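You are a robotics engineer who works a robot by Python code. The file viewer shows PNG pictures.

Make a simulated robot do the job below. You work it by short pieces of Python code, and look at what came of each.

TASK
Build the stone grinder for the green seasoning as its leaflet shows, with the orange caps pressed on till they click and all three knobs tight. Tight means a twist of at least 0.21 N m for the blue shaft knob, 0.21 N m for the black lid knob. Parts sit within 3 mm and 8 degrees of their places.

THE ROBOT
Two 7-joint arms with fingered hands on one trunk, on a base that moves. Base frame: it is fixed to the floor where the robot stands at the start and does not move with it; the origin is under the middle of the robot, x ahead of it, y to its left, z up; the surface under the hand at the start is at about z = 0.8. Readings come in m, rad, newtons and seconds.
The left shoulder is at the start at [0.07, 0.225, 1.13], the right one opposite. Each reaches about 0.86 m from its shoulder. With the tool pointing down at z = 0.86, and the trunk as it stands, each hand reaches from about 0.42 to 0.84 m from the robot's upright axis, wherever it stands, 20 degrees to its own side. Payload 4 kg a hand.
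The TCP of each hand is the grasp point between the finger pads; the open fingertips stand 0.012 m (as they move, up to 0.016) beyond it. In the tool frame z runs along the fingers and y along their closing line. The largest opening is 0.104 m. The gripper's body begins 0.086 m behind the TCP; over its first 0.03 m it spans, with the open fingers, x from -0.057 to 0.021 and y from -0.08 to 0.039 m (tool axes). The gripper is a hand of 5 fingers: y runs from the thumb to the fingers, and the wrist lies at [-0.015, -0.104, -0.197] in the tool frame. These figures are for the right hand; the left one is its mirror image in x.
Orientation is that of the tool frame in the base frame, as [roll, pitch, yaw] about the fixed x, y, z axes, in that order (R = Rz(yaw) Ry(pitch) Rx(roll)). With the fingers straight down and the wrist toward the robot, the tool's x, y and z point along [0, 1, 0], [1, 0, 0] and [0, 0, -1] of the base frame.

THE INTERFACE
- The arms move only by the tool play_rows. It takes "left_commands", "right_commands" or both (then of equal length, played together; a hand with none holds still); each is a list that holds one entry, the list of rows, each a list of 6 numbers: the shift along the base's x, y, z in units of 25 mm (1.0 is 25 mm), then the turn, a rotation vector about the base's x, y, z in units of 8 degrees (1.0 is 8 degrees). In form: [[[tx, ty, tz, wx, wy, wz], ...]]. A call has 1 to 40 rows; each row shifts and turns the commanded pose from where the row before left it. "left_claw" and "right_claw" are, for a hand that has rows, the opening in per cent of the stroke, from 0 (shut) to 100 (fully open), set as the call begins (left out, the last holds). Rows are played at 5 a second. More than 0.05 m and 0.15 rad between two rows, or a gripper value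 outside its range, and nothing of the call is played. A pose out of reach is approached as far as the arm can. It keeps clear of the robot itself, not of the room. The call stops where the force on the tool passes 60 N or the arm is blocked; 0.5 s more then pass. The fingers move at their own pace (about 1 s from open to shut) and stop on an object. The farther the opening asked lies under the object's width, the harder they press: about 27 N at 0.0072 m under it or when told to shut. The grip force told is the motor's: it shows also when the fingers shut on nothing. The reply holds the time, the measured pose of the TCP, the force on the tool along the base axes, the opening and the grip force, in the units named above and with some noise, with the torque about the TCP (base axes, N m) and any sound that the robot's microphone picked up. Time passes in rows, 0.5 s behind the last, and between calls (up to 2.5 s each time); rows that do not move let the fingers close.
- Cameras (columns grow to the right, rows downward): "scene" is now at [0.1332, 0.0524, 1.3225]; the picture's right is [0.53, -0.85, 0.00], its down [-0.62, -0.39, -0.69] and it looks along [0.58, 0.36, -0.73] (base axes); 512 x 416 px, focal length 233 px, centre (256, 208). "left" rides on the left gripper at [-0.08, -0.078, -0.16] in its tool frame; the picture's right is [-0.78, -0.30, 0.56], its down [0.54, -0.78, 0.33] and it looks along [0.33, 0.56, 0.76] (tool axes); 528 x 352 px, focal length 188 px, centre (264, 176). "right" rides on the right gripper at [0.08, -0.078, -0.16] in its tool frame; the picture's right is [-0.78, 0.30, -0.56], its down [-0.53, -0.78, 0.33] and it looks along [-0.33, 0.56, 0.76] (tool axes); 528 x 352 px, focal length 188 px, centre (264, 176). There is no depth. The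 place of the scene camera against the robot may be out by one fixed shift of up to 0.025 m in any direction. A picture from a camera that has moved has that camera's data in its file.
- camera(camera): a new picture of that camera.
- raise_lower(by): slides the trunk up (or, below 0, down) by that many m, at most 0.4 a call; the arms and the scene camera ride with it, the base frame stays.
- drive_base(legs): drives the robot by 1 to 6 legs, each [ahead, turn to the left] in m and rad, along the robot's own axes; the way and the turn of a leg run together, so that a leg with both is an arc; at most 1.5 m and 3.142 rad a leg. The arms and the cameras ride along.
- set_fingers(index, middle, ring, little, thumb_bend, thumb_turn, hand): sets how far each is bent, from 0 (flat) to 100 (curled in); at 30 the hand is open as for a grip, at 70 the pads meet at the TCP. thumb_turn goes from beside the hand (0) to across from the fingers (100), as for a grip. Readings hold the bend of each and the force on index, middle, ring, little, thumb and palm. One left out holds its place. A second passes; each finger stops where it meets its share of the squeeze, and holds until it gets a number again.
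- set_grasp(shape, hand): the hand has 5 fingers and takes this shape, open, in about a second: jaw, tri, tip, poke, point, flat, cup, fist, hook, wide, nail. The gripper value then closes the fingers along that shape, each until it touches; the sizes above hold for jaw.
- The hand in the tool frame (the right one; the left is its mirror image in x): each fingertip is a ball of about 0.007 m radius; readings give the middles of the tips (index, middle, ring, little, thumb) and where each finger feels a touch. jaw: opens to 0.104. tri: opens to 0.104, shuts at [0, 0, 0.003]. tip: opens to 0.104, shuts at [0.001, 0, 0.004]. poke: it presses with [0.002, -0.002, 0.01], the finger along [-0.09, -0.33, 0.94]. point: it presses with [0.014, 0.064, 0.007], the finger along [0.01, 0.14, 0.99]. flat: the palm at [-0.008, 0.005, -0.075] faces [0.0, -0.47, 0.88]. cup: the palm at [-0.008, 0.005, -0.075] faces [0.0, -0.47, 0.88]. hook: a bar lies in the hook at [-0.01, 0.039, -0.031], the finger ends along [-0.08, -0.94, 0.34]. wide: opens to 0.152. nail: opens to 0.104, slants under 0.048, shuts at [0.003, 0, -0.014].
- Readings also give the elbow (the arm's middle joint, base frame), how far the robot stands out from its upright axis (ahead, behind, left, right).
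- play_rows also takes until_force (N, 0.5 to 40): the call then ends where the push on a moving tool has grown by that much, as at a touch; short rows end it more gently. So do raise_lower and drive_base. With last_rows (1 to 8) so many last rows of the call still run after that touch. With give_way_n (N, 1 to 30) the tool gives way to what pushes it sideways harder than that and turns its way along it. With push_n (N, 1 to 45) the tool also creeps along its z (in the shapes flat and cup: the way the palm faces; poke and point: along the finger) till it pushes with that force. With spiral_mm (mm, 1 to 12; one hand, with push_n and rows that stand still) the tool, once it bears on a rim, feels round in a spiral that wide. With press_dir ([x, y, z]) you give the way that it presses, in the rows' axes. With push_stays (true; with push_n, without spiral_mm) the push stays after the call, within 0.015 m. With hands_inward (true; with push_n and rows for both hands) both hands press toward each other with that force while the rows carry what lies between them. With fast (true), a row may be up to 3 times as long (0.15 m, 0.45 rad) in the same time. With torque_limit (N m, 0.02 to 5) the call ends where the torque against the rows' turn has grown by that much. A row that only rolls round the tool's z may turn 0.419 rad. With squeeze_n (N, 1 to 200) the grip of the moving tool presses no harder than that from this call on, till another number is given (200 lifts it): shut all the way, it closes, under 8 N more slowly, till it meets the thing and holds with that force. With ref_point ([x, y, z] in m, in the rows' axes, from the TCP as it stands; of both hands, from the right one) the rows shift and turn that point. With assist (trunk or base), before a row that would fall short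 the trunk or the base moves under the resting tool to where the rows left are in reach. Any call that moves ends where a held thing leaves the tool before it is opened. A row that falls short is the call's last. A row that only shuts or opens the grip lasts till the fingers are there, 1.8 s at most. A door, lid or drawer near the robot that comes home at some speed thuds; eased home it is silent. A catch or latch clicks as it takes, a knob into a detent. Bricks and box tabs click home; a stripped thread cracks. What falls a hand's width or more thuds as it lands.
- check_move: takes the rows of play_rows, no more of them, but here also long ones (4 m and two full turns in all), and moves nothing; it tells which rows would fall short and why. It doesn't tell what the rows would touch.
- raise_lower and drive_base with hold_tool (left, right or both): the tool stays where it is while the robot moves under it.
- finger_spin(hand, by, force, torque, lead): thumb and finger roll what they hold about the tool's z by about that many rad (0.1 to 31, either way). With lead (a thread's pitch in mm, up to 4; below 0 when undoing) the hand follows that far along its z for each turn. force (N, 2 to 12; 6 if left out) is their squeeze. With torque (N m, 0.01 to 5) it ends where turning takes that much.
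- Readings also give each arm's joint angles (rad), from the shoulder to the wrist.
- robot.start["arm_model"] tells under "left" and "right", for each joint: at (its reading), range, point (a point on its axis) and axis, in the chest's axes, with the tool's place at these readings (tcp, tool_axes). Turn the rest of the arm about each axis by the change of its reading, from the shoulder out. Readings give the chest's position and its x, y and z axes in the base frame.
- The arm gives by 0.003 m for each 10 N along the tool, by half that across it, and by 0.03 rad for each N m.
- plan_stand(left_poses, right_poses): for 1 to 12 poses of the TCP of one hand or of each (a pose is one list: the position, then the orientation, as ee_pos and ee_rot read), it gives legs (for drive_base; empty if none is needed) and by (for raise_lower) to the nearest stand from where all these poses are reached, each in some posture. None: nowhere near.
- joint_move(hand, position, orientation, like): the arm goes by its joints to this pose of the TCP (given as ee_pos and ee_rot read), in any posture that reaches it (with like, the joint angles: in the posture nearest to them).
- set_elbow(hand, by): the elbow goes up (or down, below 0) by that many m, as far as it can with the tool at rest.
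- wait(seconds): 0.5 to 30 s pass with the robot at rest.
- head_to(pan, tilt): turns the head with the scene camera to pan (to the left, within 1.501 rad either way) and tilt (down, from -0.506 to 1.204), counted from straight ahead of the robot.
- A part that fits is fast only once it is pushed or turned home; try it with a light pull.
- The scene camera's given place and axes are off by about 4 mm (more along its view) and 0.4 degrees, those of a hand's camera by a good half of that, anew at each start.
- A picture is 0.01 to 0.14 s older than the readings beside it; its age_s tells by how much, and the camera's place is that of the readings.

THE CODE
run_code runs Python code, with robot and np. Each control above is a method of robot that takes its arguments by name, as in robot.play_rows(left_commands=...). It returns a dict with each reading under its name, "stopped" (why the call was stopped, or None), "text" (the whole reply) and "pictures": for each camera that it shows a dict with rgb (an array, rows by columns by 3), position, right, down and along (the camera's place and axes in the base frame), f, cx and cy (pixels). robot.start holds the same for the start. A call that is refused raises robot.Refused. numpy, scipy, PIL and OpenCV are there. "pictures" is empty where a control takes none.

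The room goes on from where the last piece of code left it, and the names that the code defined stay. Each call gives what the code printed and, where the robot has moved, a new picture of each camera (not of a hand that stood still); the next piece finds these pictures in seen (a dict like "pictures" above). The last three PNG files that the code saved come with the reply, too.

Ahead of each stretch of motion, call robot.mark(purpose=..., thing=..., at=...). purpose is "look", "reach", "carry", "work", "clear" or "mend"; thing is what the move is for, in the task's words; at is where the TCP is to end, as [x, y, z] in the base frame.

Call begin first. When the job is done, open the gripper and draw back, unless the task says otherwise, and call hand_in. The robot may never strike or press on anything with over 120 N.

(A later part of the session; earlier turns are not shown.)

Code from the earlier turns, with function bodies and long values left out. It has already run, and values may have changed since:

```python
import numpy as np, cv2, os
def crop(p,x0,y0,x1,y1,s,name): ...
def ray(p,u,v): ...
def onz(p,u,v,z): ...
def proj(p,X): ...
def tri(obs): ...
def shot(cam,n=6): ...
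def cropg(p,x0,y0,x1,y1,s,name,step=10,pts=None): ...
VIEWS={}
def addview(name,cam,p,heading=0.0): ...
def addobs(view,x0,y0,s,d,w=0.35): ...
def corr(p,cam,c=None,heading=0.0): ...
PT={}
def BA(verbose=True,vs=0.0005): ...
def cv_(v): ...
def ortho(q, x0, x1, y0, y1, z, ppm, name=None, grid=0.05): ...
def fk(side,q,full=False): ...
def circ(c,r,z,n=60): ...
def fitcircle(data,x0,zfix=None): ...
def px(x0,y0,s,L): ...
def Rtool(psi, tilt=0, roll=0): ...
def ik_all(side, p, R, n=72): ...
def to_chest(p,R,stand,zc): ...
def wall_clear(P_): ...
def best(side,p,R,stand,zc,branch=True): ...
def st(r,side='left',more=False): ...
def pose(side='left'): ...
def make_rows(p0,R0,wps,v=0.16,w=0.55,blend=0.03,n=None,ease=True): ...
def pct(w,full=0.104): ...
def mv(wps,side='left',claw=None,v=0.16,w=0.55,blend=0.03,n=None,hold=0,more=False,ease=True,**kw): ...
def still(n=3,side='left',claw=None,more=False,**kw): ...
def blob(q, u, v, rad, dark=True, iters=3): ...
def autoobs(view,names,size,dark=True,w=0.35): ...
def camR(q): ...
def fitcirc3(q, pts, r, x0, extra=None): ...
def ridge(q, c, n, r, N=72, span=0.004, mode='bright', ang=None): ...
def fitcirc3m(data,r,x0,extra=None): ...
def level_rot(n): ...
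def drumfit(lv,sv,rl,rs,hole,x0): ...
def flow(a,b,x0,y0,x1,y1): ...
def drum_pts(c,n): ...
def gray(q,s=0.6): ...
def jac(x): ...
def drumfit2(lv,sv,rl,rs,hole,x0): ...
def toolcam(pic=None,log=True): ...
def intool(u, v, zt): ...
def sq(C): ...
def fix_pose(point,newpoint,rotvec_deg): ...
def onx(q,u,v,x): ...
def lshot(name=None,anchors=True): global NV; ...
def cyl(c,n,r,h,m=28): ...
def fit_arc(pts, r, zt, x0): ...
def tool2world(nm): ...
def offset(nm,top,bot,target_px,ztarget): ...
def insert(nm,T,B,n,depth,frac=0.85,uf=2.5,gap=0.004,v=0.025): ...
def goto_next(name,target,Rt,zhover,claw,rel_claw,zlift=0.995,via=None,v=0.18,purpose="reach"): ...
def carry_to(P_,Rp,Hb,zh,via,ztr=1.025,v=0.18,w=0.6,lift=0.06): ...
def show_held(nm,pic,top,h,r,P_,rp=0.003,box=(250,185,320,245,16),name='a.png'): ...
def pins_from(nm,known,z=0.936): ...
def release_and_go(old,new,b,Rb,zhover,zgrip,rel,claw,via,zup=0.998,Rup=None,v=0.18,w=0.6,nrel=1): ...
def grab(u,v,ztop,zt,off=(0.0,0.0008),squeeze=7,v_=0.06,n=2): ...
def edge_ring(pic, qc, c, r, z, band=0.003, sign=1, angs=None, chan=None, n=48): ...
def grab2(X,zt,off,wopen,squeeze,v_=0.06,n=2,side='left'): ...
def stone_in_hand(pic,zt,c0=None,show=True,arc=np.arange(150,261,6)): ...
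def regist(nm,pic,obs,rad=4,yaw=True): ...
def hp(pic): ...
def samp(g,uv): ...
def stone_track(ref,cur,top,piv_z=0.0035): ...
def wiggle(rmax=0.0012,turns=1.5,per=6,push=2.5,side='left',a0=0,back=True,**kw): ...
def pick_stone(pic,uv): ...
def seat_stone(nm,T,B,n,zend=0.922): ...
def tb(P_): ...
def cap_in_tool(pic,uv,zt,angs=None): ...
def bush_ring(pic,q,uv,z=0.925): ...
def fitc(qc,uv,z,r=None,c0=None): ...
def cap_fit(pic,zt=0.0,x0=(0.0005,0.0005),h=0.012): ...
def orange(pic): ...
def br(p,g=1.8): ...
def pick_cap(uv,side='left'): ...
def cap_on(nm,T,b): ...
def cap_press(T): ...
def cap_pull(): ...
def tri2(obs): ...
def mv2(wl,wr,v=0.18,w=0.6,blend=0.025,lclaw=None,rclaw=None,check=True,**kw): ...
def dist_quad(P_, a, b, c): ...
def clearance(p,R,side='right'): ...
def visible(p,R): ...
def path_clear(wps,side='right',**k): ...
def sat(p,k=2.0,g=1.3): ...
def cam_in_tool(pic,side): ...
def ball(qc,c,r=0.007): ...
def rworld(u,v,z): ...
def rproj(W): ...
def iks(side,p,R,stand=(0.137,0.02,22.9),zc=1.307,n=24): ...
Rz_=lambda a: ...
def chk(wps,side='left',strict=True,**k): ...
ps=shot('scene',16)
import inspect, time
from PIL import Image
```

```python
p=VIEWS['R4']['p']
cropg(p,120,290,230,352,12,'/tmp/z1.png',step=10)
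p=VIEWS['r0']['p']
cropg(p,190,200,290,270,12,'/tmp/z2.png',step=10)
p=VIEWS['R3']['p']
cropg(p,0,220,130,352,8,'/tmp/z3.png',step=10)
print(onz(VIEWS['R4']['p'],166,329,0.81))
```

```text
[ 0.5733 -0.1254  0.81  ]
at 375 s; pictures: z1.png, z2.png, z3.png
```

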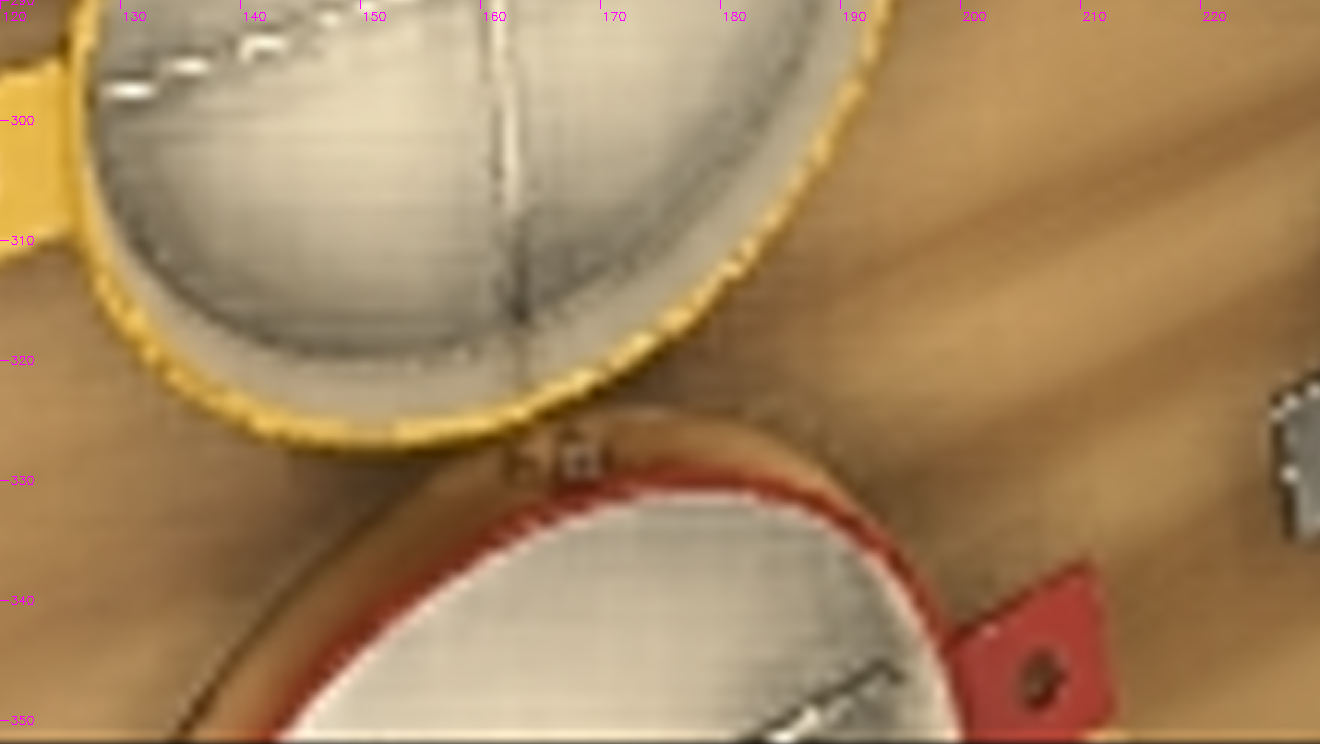

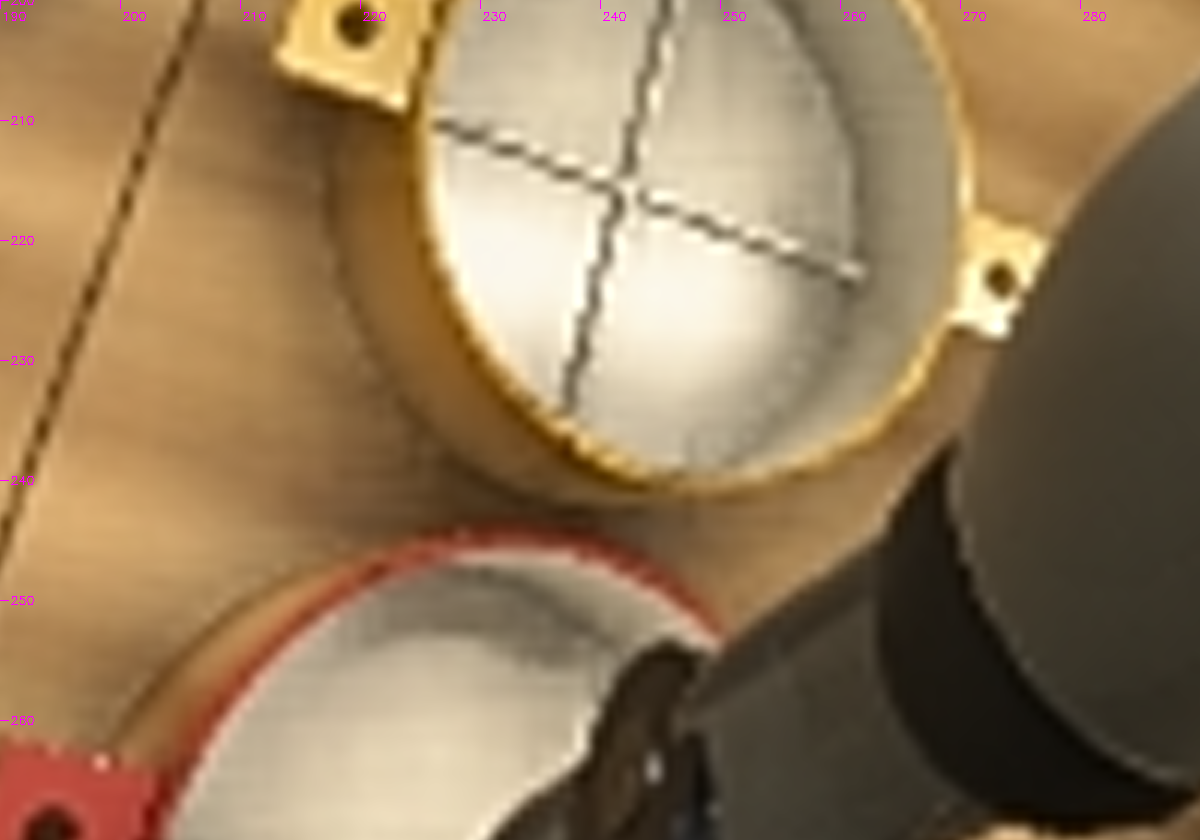

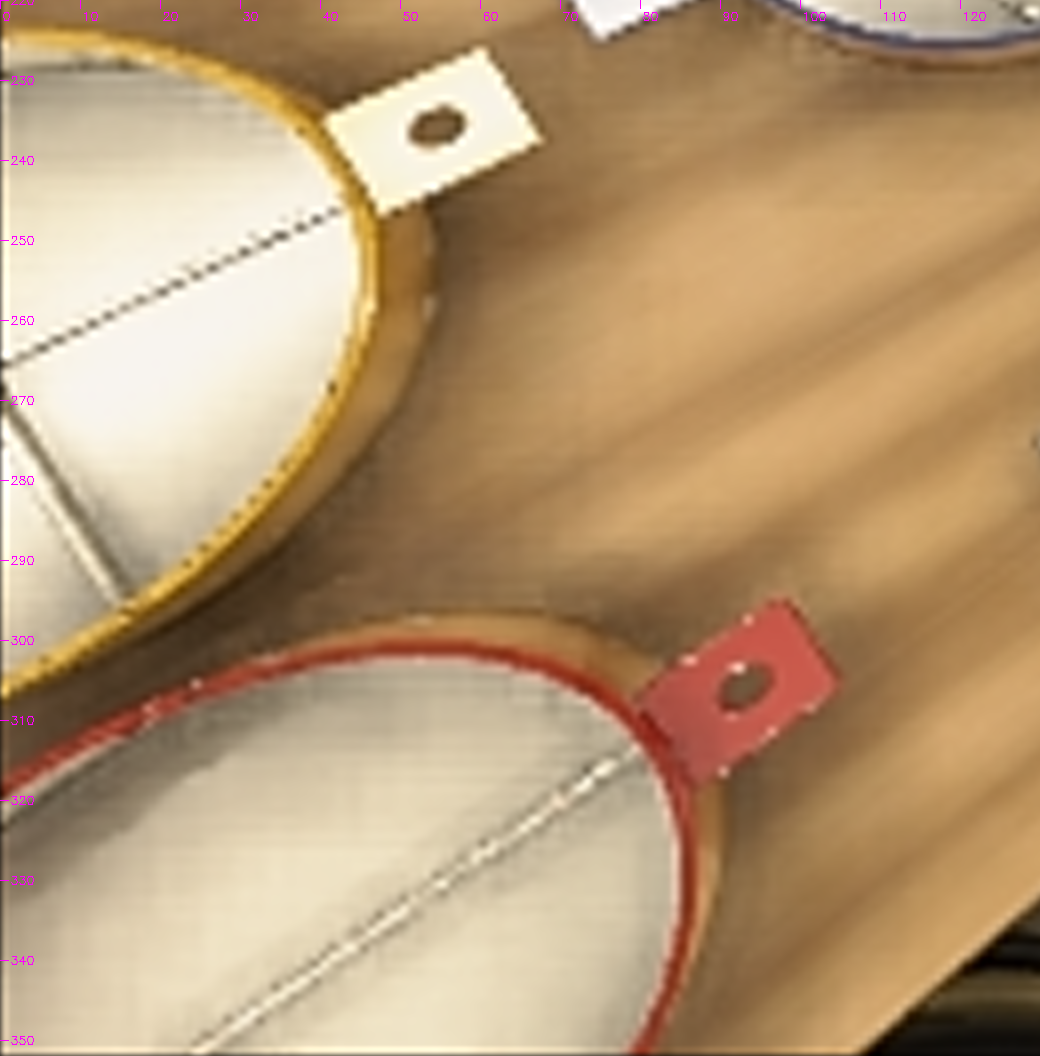

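```python
for nm in ['Lsh','Lq','R6']:
    p=VIEWS[nm]['p']
    a=np.asarray(p['rgb']).astype(np.uint8)
    Image.fromarray(a).resize((a.shape[1]*3,a.shape[0]*3),Image.LANCZOS).save(f'/tmp/re_{nm}.png')
```

```text
at 375 s; pictures: re_Lsh.png, re_Lq.png, re_R6.png
```

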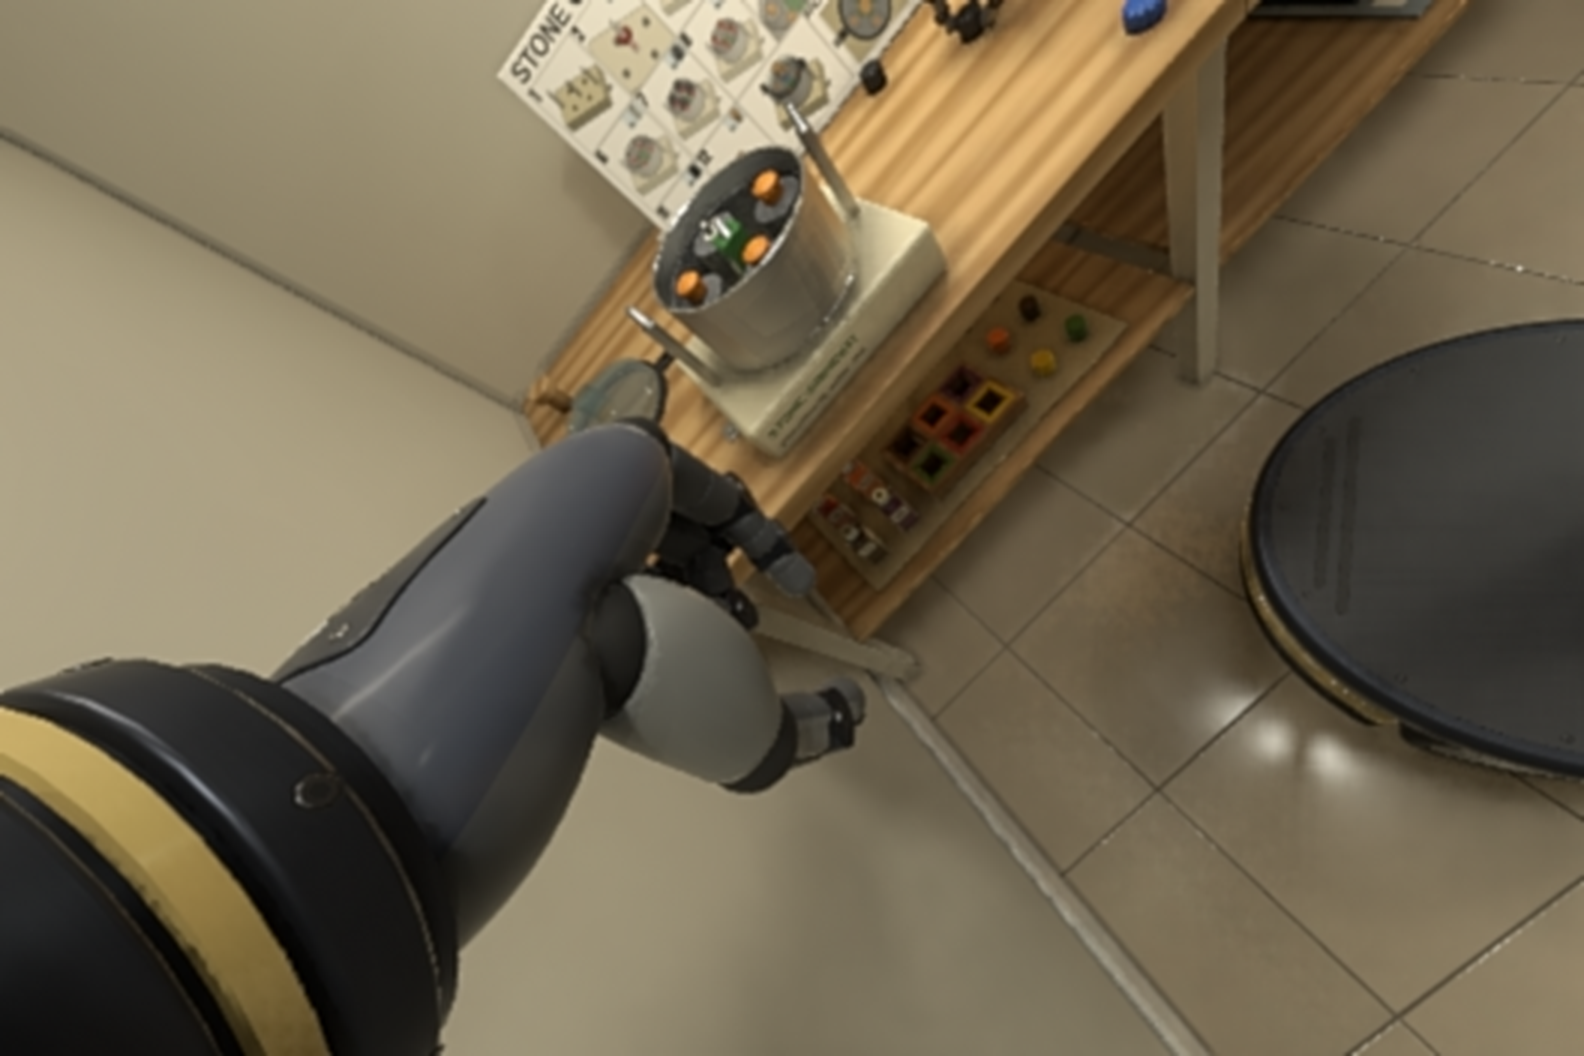

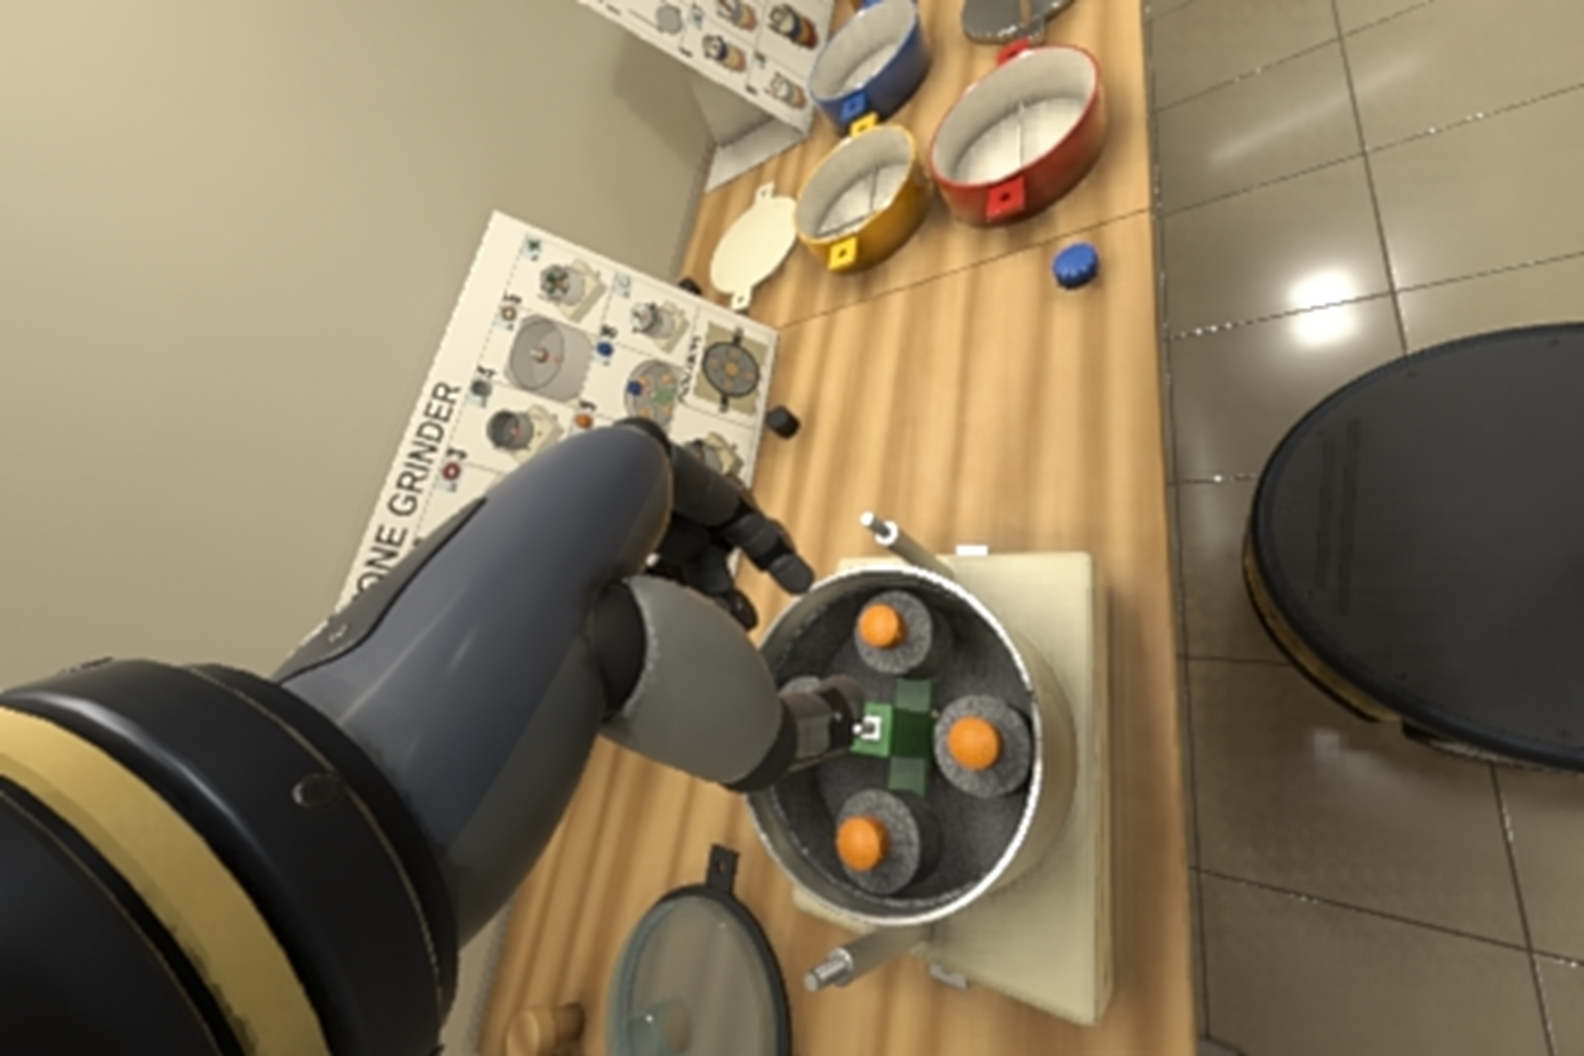

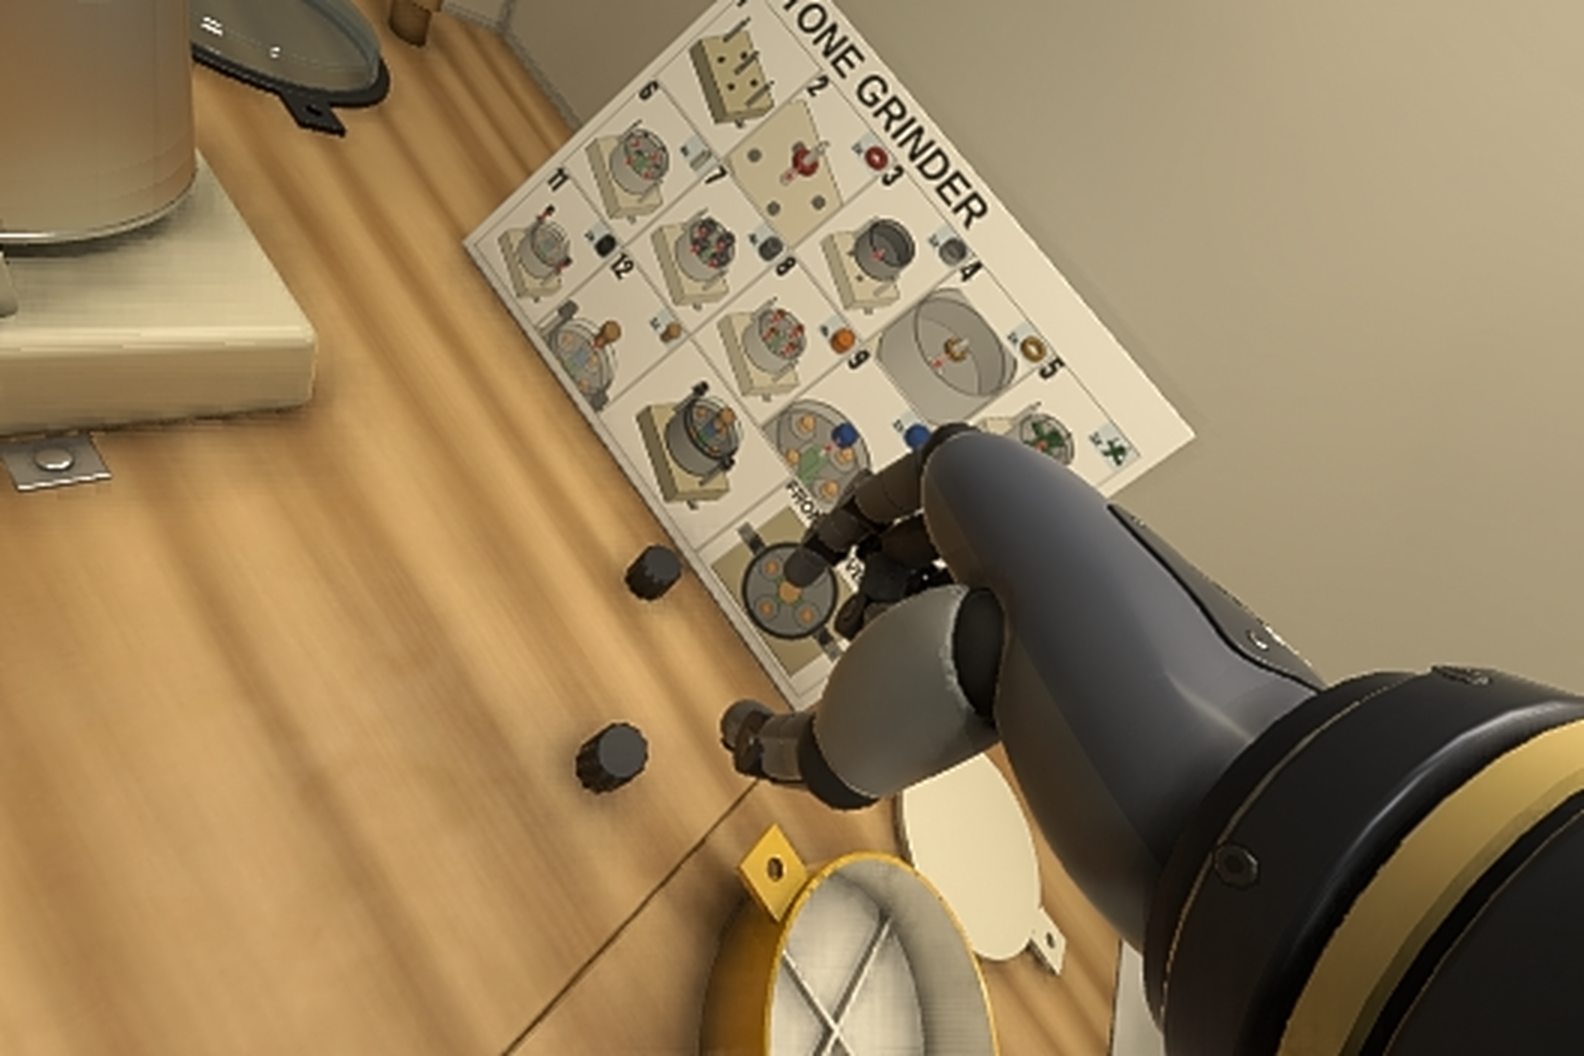

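```python
import cv2
from scipy import ndimage as ndi
known=[PT['cap1'][:2],PT['cap2'][:2],PT['cap3'][:2]]
def hsvmask(p):
    a=np.asarray(p['rgb']).astype(np.uint8)
    h=cv2.cvtColor(a,cv2.COLOR_RGB2HSV).astype(int)
    return (h[...,0]>=8)&(h[...,0]<=17)&(h[...,1]>=175)&(h[...,2]>=70)
p=VIEWS['s0']['p']; a=np.asarray(p['rgb']).astype(np.uint8); h=cv2.cvtColor(a,cv2.COLOR_RGB2HSV)
for k in ['cap1','cap2','cap3']:
    u,v=proj(p,PT[k])[:2]; print(k,h[int(round(v)),int(round(u))])
out=[]
for nm,V in VIEWS.items():
    p=V['p']; m=hsvmask(p); lab,n=ndi.label(m)
    for i in range(1,n+1):
        ys,xs=np.nonzero(lab==i)
        if len(ys)<4: continue
        u,v=xs.mean(),ys.mean()
        W=onz(p,u,v,0.808)
        if min(np.linalg.norm(W[:2]-k) for k in known)<0.03: continue
        # on the leaflet or in the drum?
        Wd=onz(p,u,v,0.94)
        if np.linalg.norm(Wd[:2]-PT['shaft'][:2])<0.085: continue
        out.append((nm,len(ys),round(u),round(v),np.round(W[:2],2).tolist()))
print(len(out))
import collections
cnt=collections.defaultdict(list)
for o in out: cnt[(round(o[4][0]/0.05),round(o[4][1]/0.05))].append(o)
for k,v in sorted(cnt.items(),key=lambda kv:-len(kv[1]))[:60]:
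    print(np.array(k)*0.05,len(v),[(o[0],o[1],o[2],o[3]) for o in v[:4]])
```

```text
cap1 [ 16 148 157]
cap2 [ 17 128 195]
cap3 [ 16 123 191]
986
[0.75 0.75] 49 [('s0', 6, 192, 139), ('s0', 5, 197, 140), ('s2', 13, 226, 139), ('s3', 13, 226, 139)]
[ 0.45 -0.1 ] 49 [('s0', 665, 397, 305), ('r0', 29, 200, 290), ('s1', 365, 225, 274), ('s2', 306, 389, 317)]
[ 0.65 -0.05] 45 [('l0', 214, 514, 48), ('r0', 110, 225, 222), ('s1', 236, 192, 233), ('l1', 257, 512, 48)]
[ 0.4  -0.05] 36 [('s0', 15, 356, 317), ('s1', 15, 209, 310), ('s2', 22, 357, 324), ('s2', 7, 366, 329)]
[0.35 0.25] 31 [('s0', 5, 231, 265), ('s0', 6, 235, 267), ('s1', 4, 63, 400), ('s1', 7, 59, 402)]
[0.35 0.  ] 30 [('s0', 54, 329, 313), ('s0', 17, 327, 321), ('s1', 4, 203, 332), ('s2', 7, 331, 315)]
[ 0.6 -0.1] 27 [('r0', 23, 232, 244), ('r1', 4, 212, 238), ('r1', 17, 214, 246), ('l2', 6, 502, 1)]
[ 0.55 -0.1 ] 25 [('l2', 260, 506, 16), ('l23', 72, 384, 15), ('l25', 68, 383, 13), ('l25', 4, 385, 35)]
[ 0.5  -0.05] 25 [('l2', 69, 489, 60), ('l2', 198, 520, 66), ('l23', 78, 375, 54), ('l23', 4, 395, 48)]
[ 0.4 -0.2] 23 [('s0', 9, 432, 358), ('s0', 6, 450, 368), ('s1', 14, 261, 284), ('s3', 6, 428, 379)]
[0.35 0.1 ] 22 [('s0', 139, 298, 293), ('r0', 4, 58, 312), ('s2', 145, 308, 295), ('r1', 4, 92, 300)]
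[ 0.45 -0.15] 20 [('r0', 4, 220, 315), ('s2', 5, 404, 333), ('s4', 7, 404, 333), ('s7', 5, 401, 333)]
[ 0.4  -0.25] 19 [('s0', 5, 462, 375), ('s0', 9, 466, 377), ('s1', 4, 281, 274), ('s2', 4, 437, 374)]
[ 0.35 -0.15] 17 [('s0', 7, 401, 360), ('s0', 8, 425, 370), ('s2', 27, 389, 356), ('s3', 13, 385, 353)]
[ 0.7  -0.05] 17 [('l2', 4, 392, 6), ('r2', 5, 186, 251), ('L10', 57, 221, 121), ('L11', 27, 208, 116)]
[ 0.65 -0.6 ] 16 [('r0', 5, 344, 277), ('r0', 18, 346, 283), ('r0', 5, 349, 286), ('s1', 10, 330, 182)]
[ 0.55 -0.55] 16 [('s1', 76, 343, 201), ('r1', 58, 309, 305), ('r2', 14, 295, 338), ('r2', 30, 304, 347)]
[0.35 0.2 ] 15 [('s0', 28, 248, 272), ('s0', 26, 256, 284), ('s1', 12, 94, 380), ('s1', 4, 89, 384)]
[ 0.35 -0.05] 15 [('s0', 14, 365, 338), ('s1', 85, 206, 320), ('s1', 6, 214, 325), ('s1', 12, 208, 329)]
[ 0.6  -0.05] 15 [('s2', 298, 399, 264), ('s3', 294, 399, 263), ('s4', 293, 399, 264), ('s9', 307, 400, 264)]
[ 0.5 -0.1] 15 [('l2', 18, 508, 46), ('l23', 10, 472, 13), ('l23', 6, 473, 28), ('l24', 3024, 447, 13)]
[1.  0.3] 14 [('s2', 4, 348, 153), ('s3', 4, 348, 153), ('s7', 4, 348, 153), ('s8', 4, 348, 153)]
[0.4 0.1] 13 [('r0', 6, 90, 315), ('s1', 5, 126, 338), ('l3', 6, 366, 196), ('l3', 7, 361, 202)]
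[ 0.5  -0.55] 13 [('r0', 27, 333, 323), ('s1', 30, 341, 210), ('s1', 9, 353, 213), ('r1', 9, 302, 308)]
[ 0.6  -0.55] 13 [('L8', 10, 247, 5), ('L10', 4, 220, 43), ('L11', 8, 216, 34), ('L11', 4, 214, 38)]
[0.45 0.2 ] 12 [('s0', 4, 264, 244), ('r0', 6, 53, 254), ('s1', 5, 85, 338), ('s1', 4, 92, 344)]
[0.4 0. ] 12 [('s0', 12, 345, 312), ('s3', 7, 344, 316), ('s4', 7, 344, 316), ('s8', 7, 344, 316)]
[0.4 0.2] 12 [('l0', 6, 462, 185), ('s2', 7, 282, 260), ('l1', 5, 462, 185), ('l1', 4, 468, 185)]
[ 0.4  -0.15] 11 [('s0', 14, 405, 344), ('s0', 9, 413, 347), ('s0', 4, 427, 360), ('s3', 14, 393, 358)]
[ 0.55 -0.6 ] 11 [('r0', 85, 341, 313), ('L10', 35, 227, 25), ('L13', 48, 240, 13), ('L17', 45, 245, 7)]
[ 0.65 -0.1 ] 10 [('s0', 461, 398, 244), ('l0', 5, 523, 39), ('l23', 921, 338, 12), ('l23', 4, 333, 4)]
[0.3 0.4] 10 [('s4', 4, 212, 251), ('s7', 4, 212, 252), ('s8', 4, 213, 252), ('s11', 4, 212, 252)]
[ 0.55 -0.65] 9 [('r0', 56, 352, 314), ('r1', 96, 325, 307), ('r2', 65, 314, 346), ('r2', 4, 321, 346)]
[ 0.4 -0.1] 9 [('s3', 7, 371, 332), ('s7', 4, 368, 330), ('s7', 5, 371, 333), ('s11', 5, 369, 330)]
[ 0.7  -0.55] 9 [('r2', 4, 304, 302), ('r2', 4, 308, 303), ('L8', 4, 223, 26), ('L14', 4, 210, 42)]
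[ 0.55 -0.05] 8 [('r0', 13, 206, 260), ('l5', 73, 511, 11), ('l25', 67, 370, 53), ('r2', 4, 160, 312)]
[ 0.65 -0.65] 8 [('s1', 14, 335, 178), ('L11', 6, 207, 34), ('L12', 8, 225, 8), ('L13', 12, 224, 26)]
[0.7 0.7] 8 [('s3', 6, 230, 144), ('s8', 8, 230, 143), ('s9', 6, 230, 144), ('s10', 6, 230, 144)]
[0.35 0.15] 7 [('s0', 10, 272, 290), ('s1', 5, 125, 372), ('s1', 13, 103, 375), ('s1', 4, 117, 378)]
[0.75 0.7 ] 7 [('s2', 6, 231, 143), ('s7', 6, 231, 143), ('s11', 6, 230, 143), ('l21', 8, 146, 123)]
[ 0.55 -0.7 ] 6 [('r0', 64, 363, 318), ('r2', 37, 326, 348), ('R3', 60, 252, 204), ('R3', 4, 256, 200)]
[0.4  0.05] 6 [('r0', 5, 101, 316), ('r0', 4, 112, 317), ('s20', 4, 283, 342), ('s20', 4, 296, 352)]
[0.45 0.1 ] 6 [('l3', 14, 347, 179), ('l3', 5, 340, 184), ('l4', 16, 347, 177), ('l4', 16, 338, 182)]
[0.25 0.35] 6 [('L10', 50, 495, 129), ('L17', 50, 518, 141), ('Lsh', 4, 324, 131), ('Lsh', 83, 312, 138)]
[0.55 0.  ] 5 [('s0', 6, 362, 246), ('s0', 4, 360, 260), ('L5', 5, 364, 149), ('R6', 14, 186, 332)]
[ 0.55 -0.75] 5 [('r0', 36, 373, 318), ('L10', 12, 222, 17), ('L13', 17, 237, 2), ('L22', 19, 220, 22)]
[ 0.65 -0.5 ] 5 [('s1', 11, 309, 188), ('s1', 4, 315, 192), ('r1', 4, 304, 264), ('r2', 6, 297, 310)]
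[ 0.6 -0.5] 5 [('s1', 11, 324, 198), ('r1', 10, 303, 279), ('r1', 11, 303, 290), ('r2', 8, 297, 325)]
[0.35 0.05] 5 [('s1', 184, 156, 342), ('s1', 4, 172, 340), ('s1', 7, 162, 345), ('s16', 4, 326, 312)]
[ 0.65 -0.7 ] 5 [('r1', 6, 331, 281), ('r1', 9, 337, 286), ('R3', 17, 247, 179), ('R3', 5, 241, 178)]
[ 0.6  -0.75] 5 [('r1', 57, 339, 307), ('r2', 50, 336, 347), ('L23', 4, 206, 16), ('R3', 48, 261, 194)]
[ 0.6  -0.15] 5 [('s22', 13, 411, 294), ('L5', 5, 410, 46), ('L5', 4, 420, 48), ('L5', 6, 418, 56)]
[0.15 0.35] 5 [('L13', 55, 495, 164), ('L22', 22, 473, 153), ('L22', 25, 480, 157), ('L48', 30, 519, 180)]
[0.6 0. ] 5 [('R4', 32, 104, 332), ('R6', 14, 222, 292), ('R6', 4, 212, 304), ('R6', 9, 208, 308)]
[ 0.7 -0.5] 4 [('r0', 19, 334, 253), ('s1', 16, 302, 178), ('L47', 6, 232, 0), ('R3', 20, 194, 178)]
[ 0.65 -0.15] 4 [('s1', 18, 218, 222), ('s2', 4, 428, 277), ('s3', 7, 428, 277), ('R3', 17, 50, 255)]
[ 0.7 -0.2] 4 [('s2', 5, 457, 274), ('s11', 4, 456, 274), ('s13', 4, 456, 274), ('s15', 4, 459, 274)]
[ 0.65 -0.75] 4 [('r1', 27, 339, 282), ('r2', 47, 335, 320), ('r2', 12, 335, 325), ('R3', 16, 252, 172)]
[ 0.45 -0.05] 4 [('l23', 10, 436, 69), ('l24', 6, 430, 94), ('L5', 4, 488, 192), ('L15', 10, 449, 80)]
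[0.3 0.3] 4 [('s21', 26, 224, 274), ('s22', 27, 224, 274), ('Lsh', 65, 332, 110), ('Lsh', 5, 315, 121)]
at 375 s; pictures: none, as the robot has not moved
```

```python
robot.mark(purpose="look", thing="fourth orange cap", at=list(map(float,pose('left')[0])))
r=robot.head_to(pan=1.5,tilt=0.5)
ps2=shot('scene'); addview('S2',ps2,'scene') if False else None
a=np.asarray(ps2['rgb']).astype(np.uint8)
Image.fromarray(a).resize((1536,1248),Image.LANCZOS).save('/tmp/s2big.png')
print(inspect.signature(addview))
print(np.round(ps2['position'],3),np.round(ps2['along'],2))
```

```text
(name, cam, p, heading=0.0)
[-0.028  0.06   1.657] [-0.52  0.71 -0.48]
at 378 s; pictures: scene, s2big.png
```

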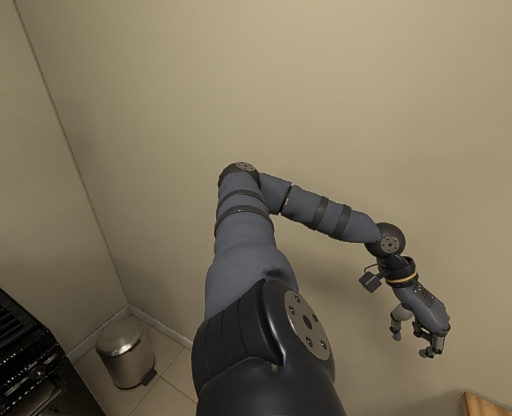

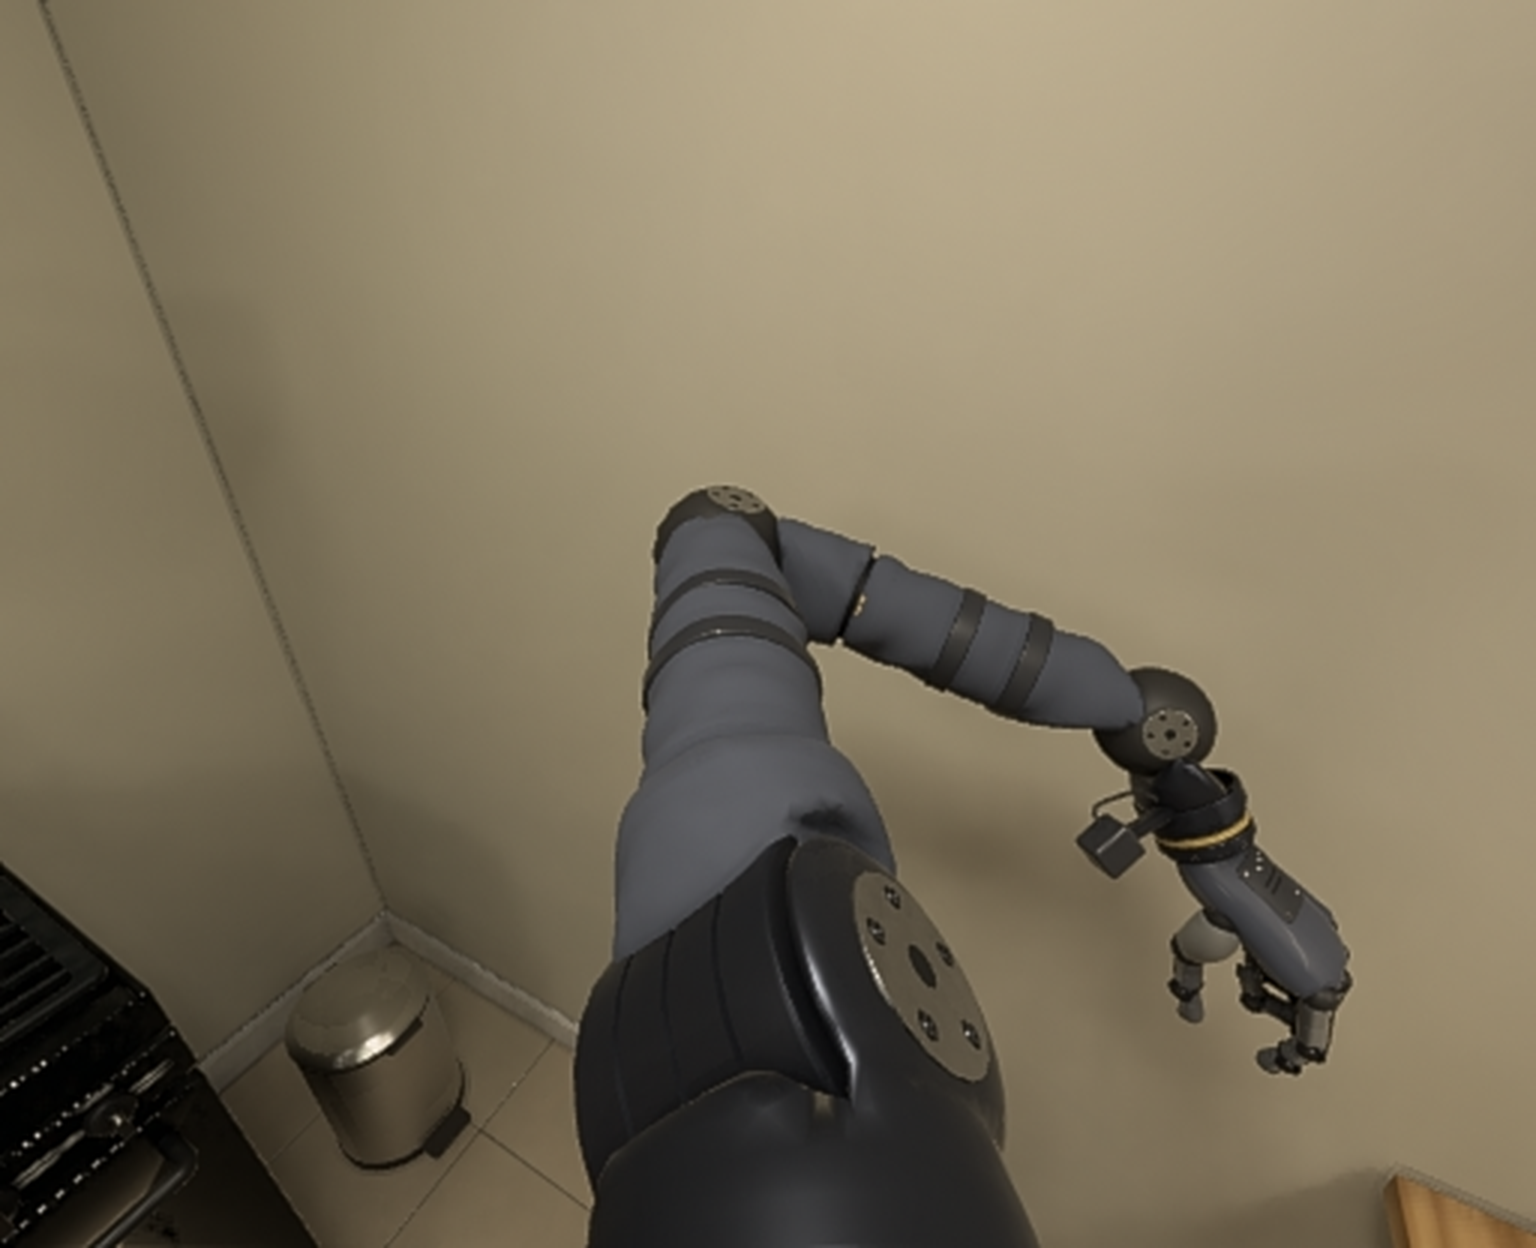

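```python
addview('S2','scene',ps2)
print('corner',onz(ps2,130,313,0.0),'bin',onz(ps2,133,385,0.0),'stove top corner',onz(ps2,50,331,0.9),onz(ps2,0,288,0.9), 'wall', onz(ps2,190,350,0.0), onz(ps2,72,365,0))
R3=VIEWS['R3']['p']
for u,v in [(325,350),(352,283),(345,300),(360,300)]: print('R3 floor',(u,v),onz(R3,u,v,0.0))
# far table in S1
for u,v in [(367,234),(463,268)]: print('far leg',onz(ps,u,v,0.0))
for u,v in [(382,171),(388,160),(511,195),(511,181)]: print('far top',onz(ps,u,v,0.8))
print('corner',onz(ps,330,203,0.0))
print('t3',onz(ps,352,208,0.8),onz(ps,305,194,0.8),onz(ps,300,283,0.8))
cropg(ps,370,135,512,205,10,'/tmp/z1.png',step=10)
cropg(ps,215,150,360,270,10,'/tmp/z2.png',step=10)
cropg(R3,360,90,470,235,8,'/tmp/z3.png',step=10)
r=robot.wait(seconds=0.5) if False else None
print({k:v for k,v in robot.start.items() if k not in ('pictures','arm_model','text')})
```

```text
corner [-1.6025  0.4586  0.    ] bin [-1.087   0.2038  0.    ] stove top corner [-0.8993  0.0405  0.9   ] [-1.2989 -0.0191  0.9   ] wall [-0.9738  0.5553  0.    ] [-1.525   0.0231  0.    ]
R3 floor (325, 350) [-0.8364 -1.2536  0.    ]
R3 floor (352, 283) [-0.7151 -1.9467  0.    ]
R3 floor (345, 300) [-0.7506 -1.7337  0.    ]
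R3 floor (360, 300) [-0.9046 -1.9408  0.    ]
far leg [ 0.7097 -2.5095  0.    ]
far leg [-0.158 -2.633  0.   ]
far top [ 0.7224 -2.3993  0.8   ]
far top [ 0.7901 -2.7509  0.8   ]
far top [-0.1583 -2.6066  0.8   ]
far top [-0.1474 -2.9519  0.8   ]
corner [ 1.3704 -2.8432  0.    ]
t3 [ 0.6196 -1.565   0.8   ] [ 0.9713 -1.5067  0.8   ] [ 0.4896 -0.7703  0.8   ]
{'stopped': None, 't': 0.0, 'left_ee_pos': [0.4076, 0.4736, 1.2065], 'left_ee_rot': [3.14, -0.001, 1.571], 'left_force': [0.3, -0.1, 0.3], 'left_ft_torque': [-0.02, 0.0, 0.01], 'left_grip_width': 0.1035, 'left_gripper_force': 0.2, 'left_shape': 'jaw', 'left_bend': [30.0, 30.0, 30.0, 30.0, 30.0, 97.0], 'left_finger forces': [0.1, 0.0, 0.0, 0.0, 0.0, 0.1], 'left_fingertips': [[-0.0064, 0.0584, 0.0032], [0.0108, 0.0589, 0.0038], [0.0274, 0.0595, -0.0002], [0.0432, 0.0571, -0.019], [0.0004, -0.0591, 0.002]], 'left_joint angles': [0.241, 1.773, 0.48, 1.731, 1.765, -1.607, 0.251], 'left_elbow': [0.0696, 0.5463, 1.2059], 'right_ee_pos': [0.5505, 0.002, 1.14], 'right_ee_rot': [-3.141, 0.0, 1.57], 'right_force': [0.9, -0.5, -0.1], 'right_ft_torque': [0.02, 0.0, 0.0], 'right_grip_width': 0.1039, 'right_gripper_force': 0.1, 'right_shape': 'jaw', 'right_bend': [30.0, 30.0, 30.0, 30.0, 30.0, 97.0], 'right_finger forces': [0.1, 0.0, 0.0, 0.0, 0.0, 0.0], 'right_fingertips': [[0.0058, 0.0581, 0.0038], [-0.0115, 0.0589, 0.0039], [-0.0278, 0.0597, -0.0006], [-0.0433, 0.0566, -0.0191], [-0.0002, -0.0593, 0.0024]], 'right_joint angles': [1.836, 0.267, -1.258, 1.585, -1.941, 1.768, -1.918], 'right_elbow': [0.3811, -0.2954, 1.2204], 'trunk travel left (down, up)': [-0.625, 0.315], 'robot x, y, heading': [-0.0047, -0.0027, -0.004], 'stands out': [0.626, 0.27, 0.612, 0.363], 'chest position': [-0.0001, 0.0004, 1.1309], 'chest axes': [[1.0,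 0.0, -0.0002], [0.0, 1.0, -0.0002], [0.0002, 0.0002, 1.0]], 'head pan, tilt': [0.56, 0.815]}
at 378 s; pictures: z1.png, z2.png, z3.png
```

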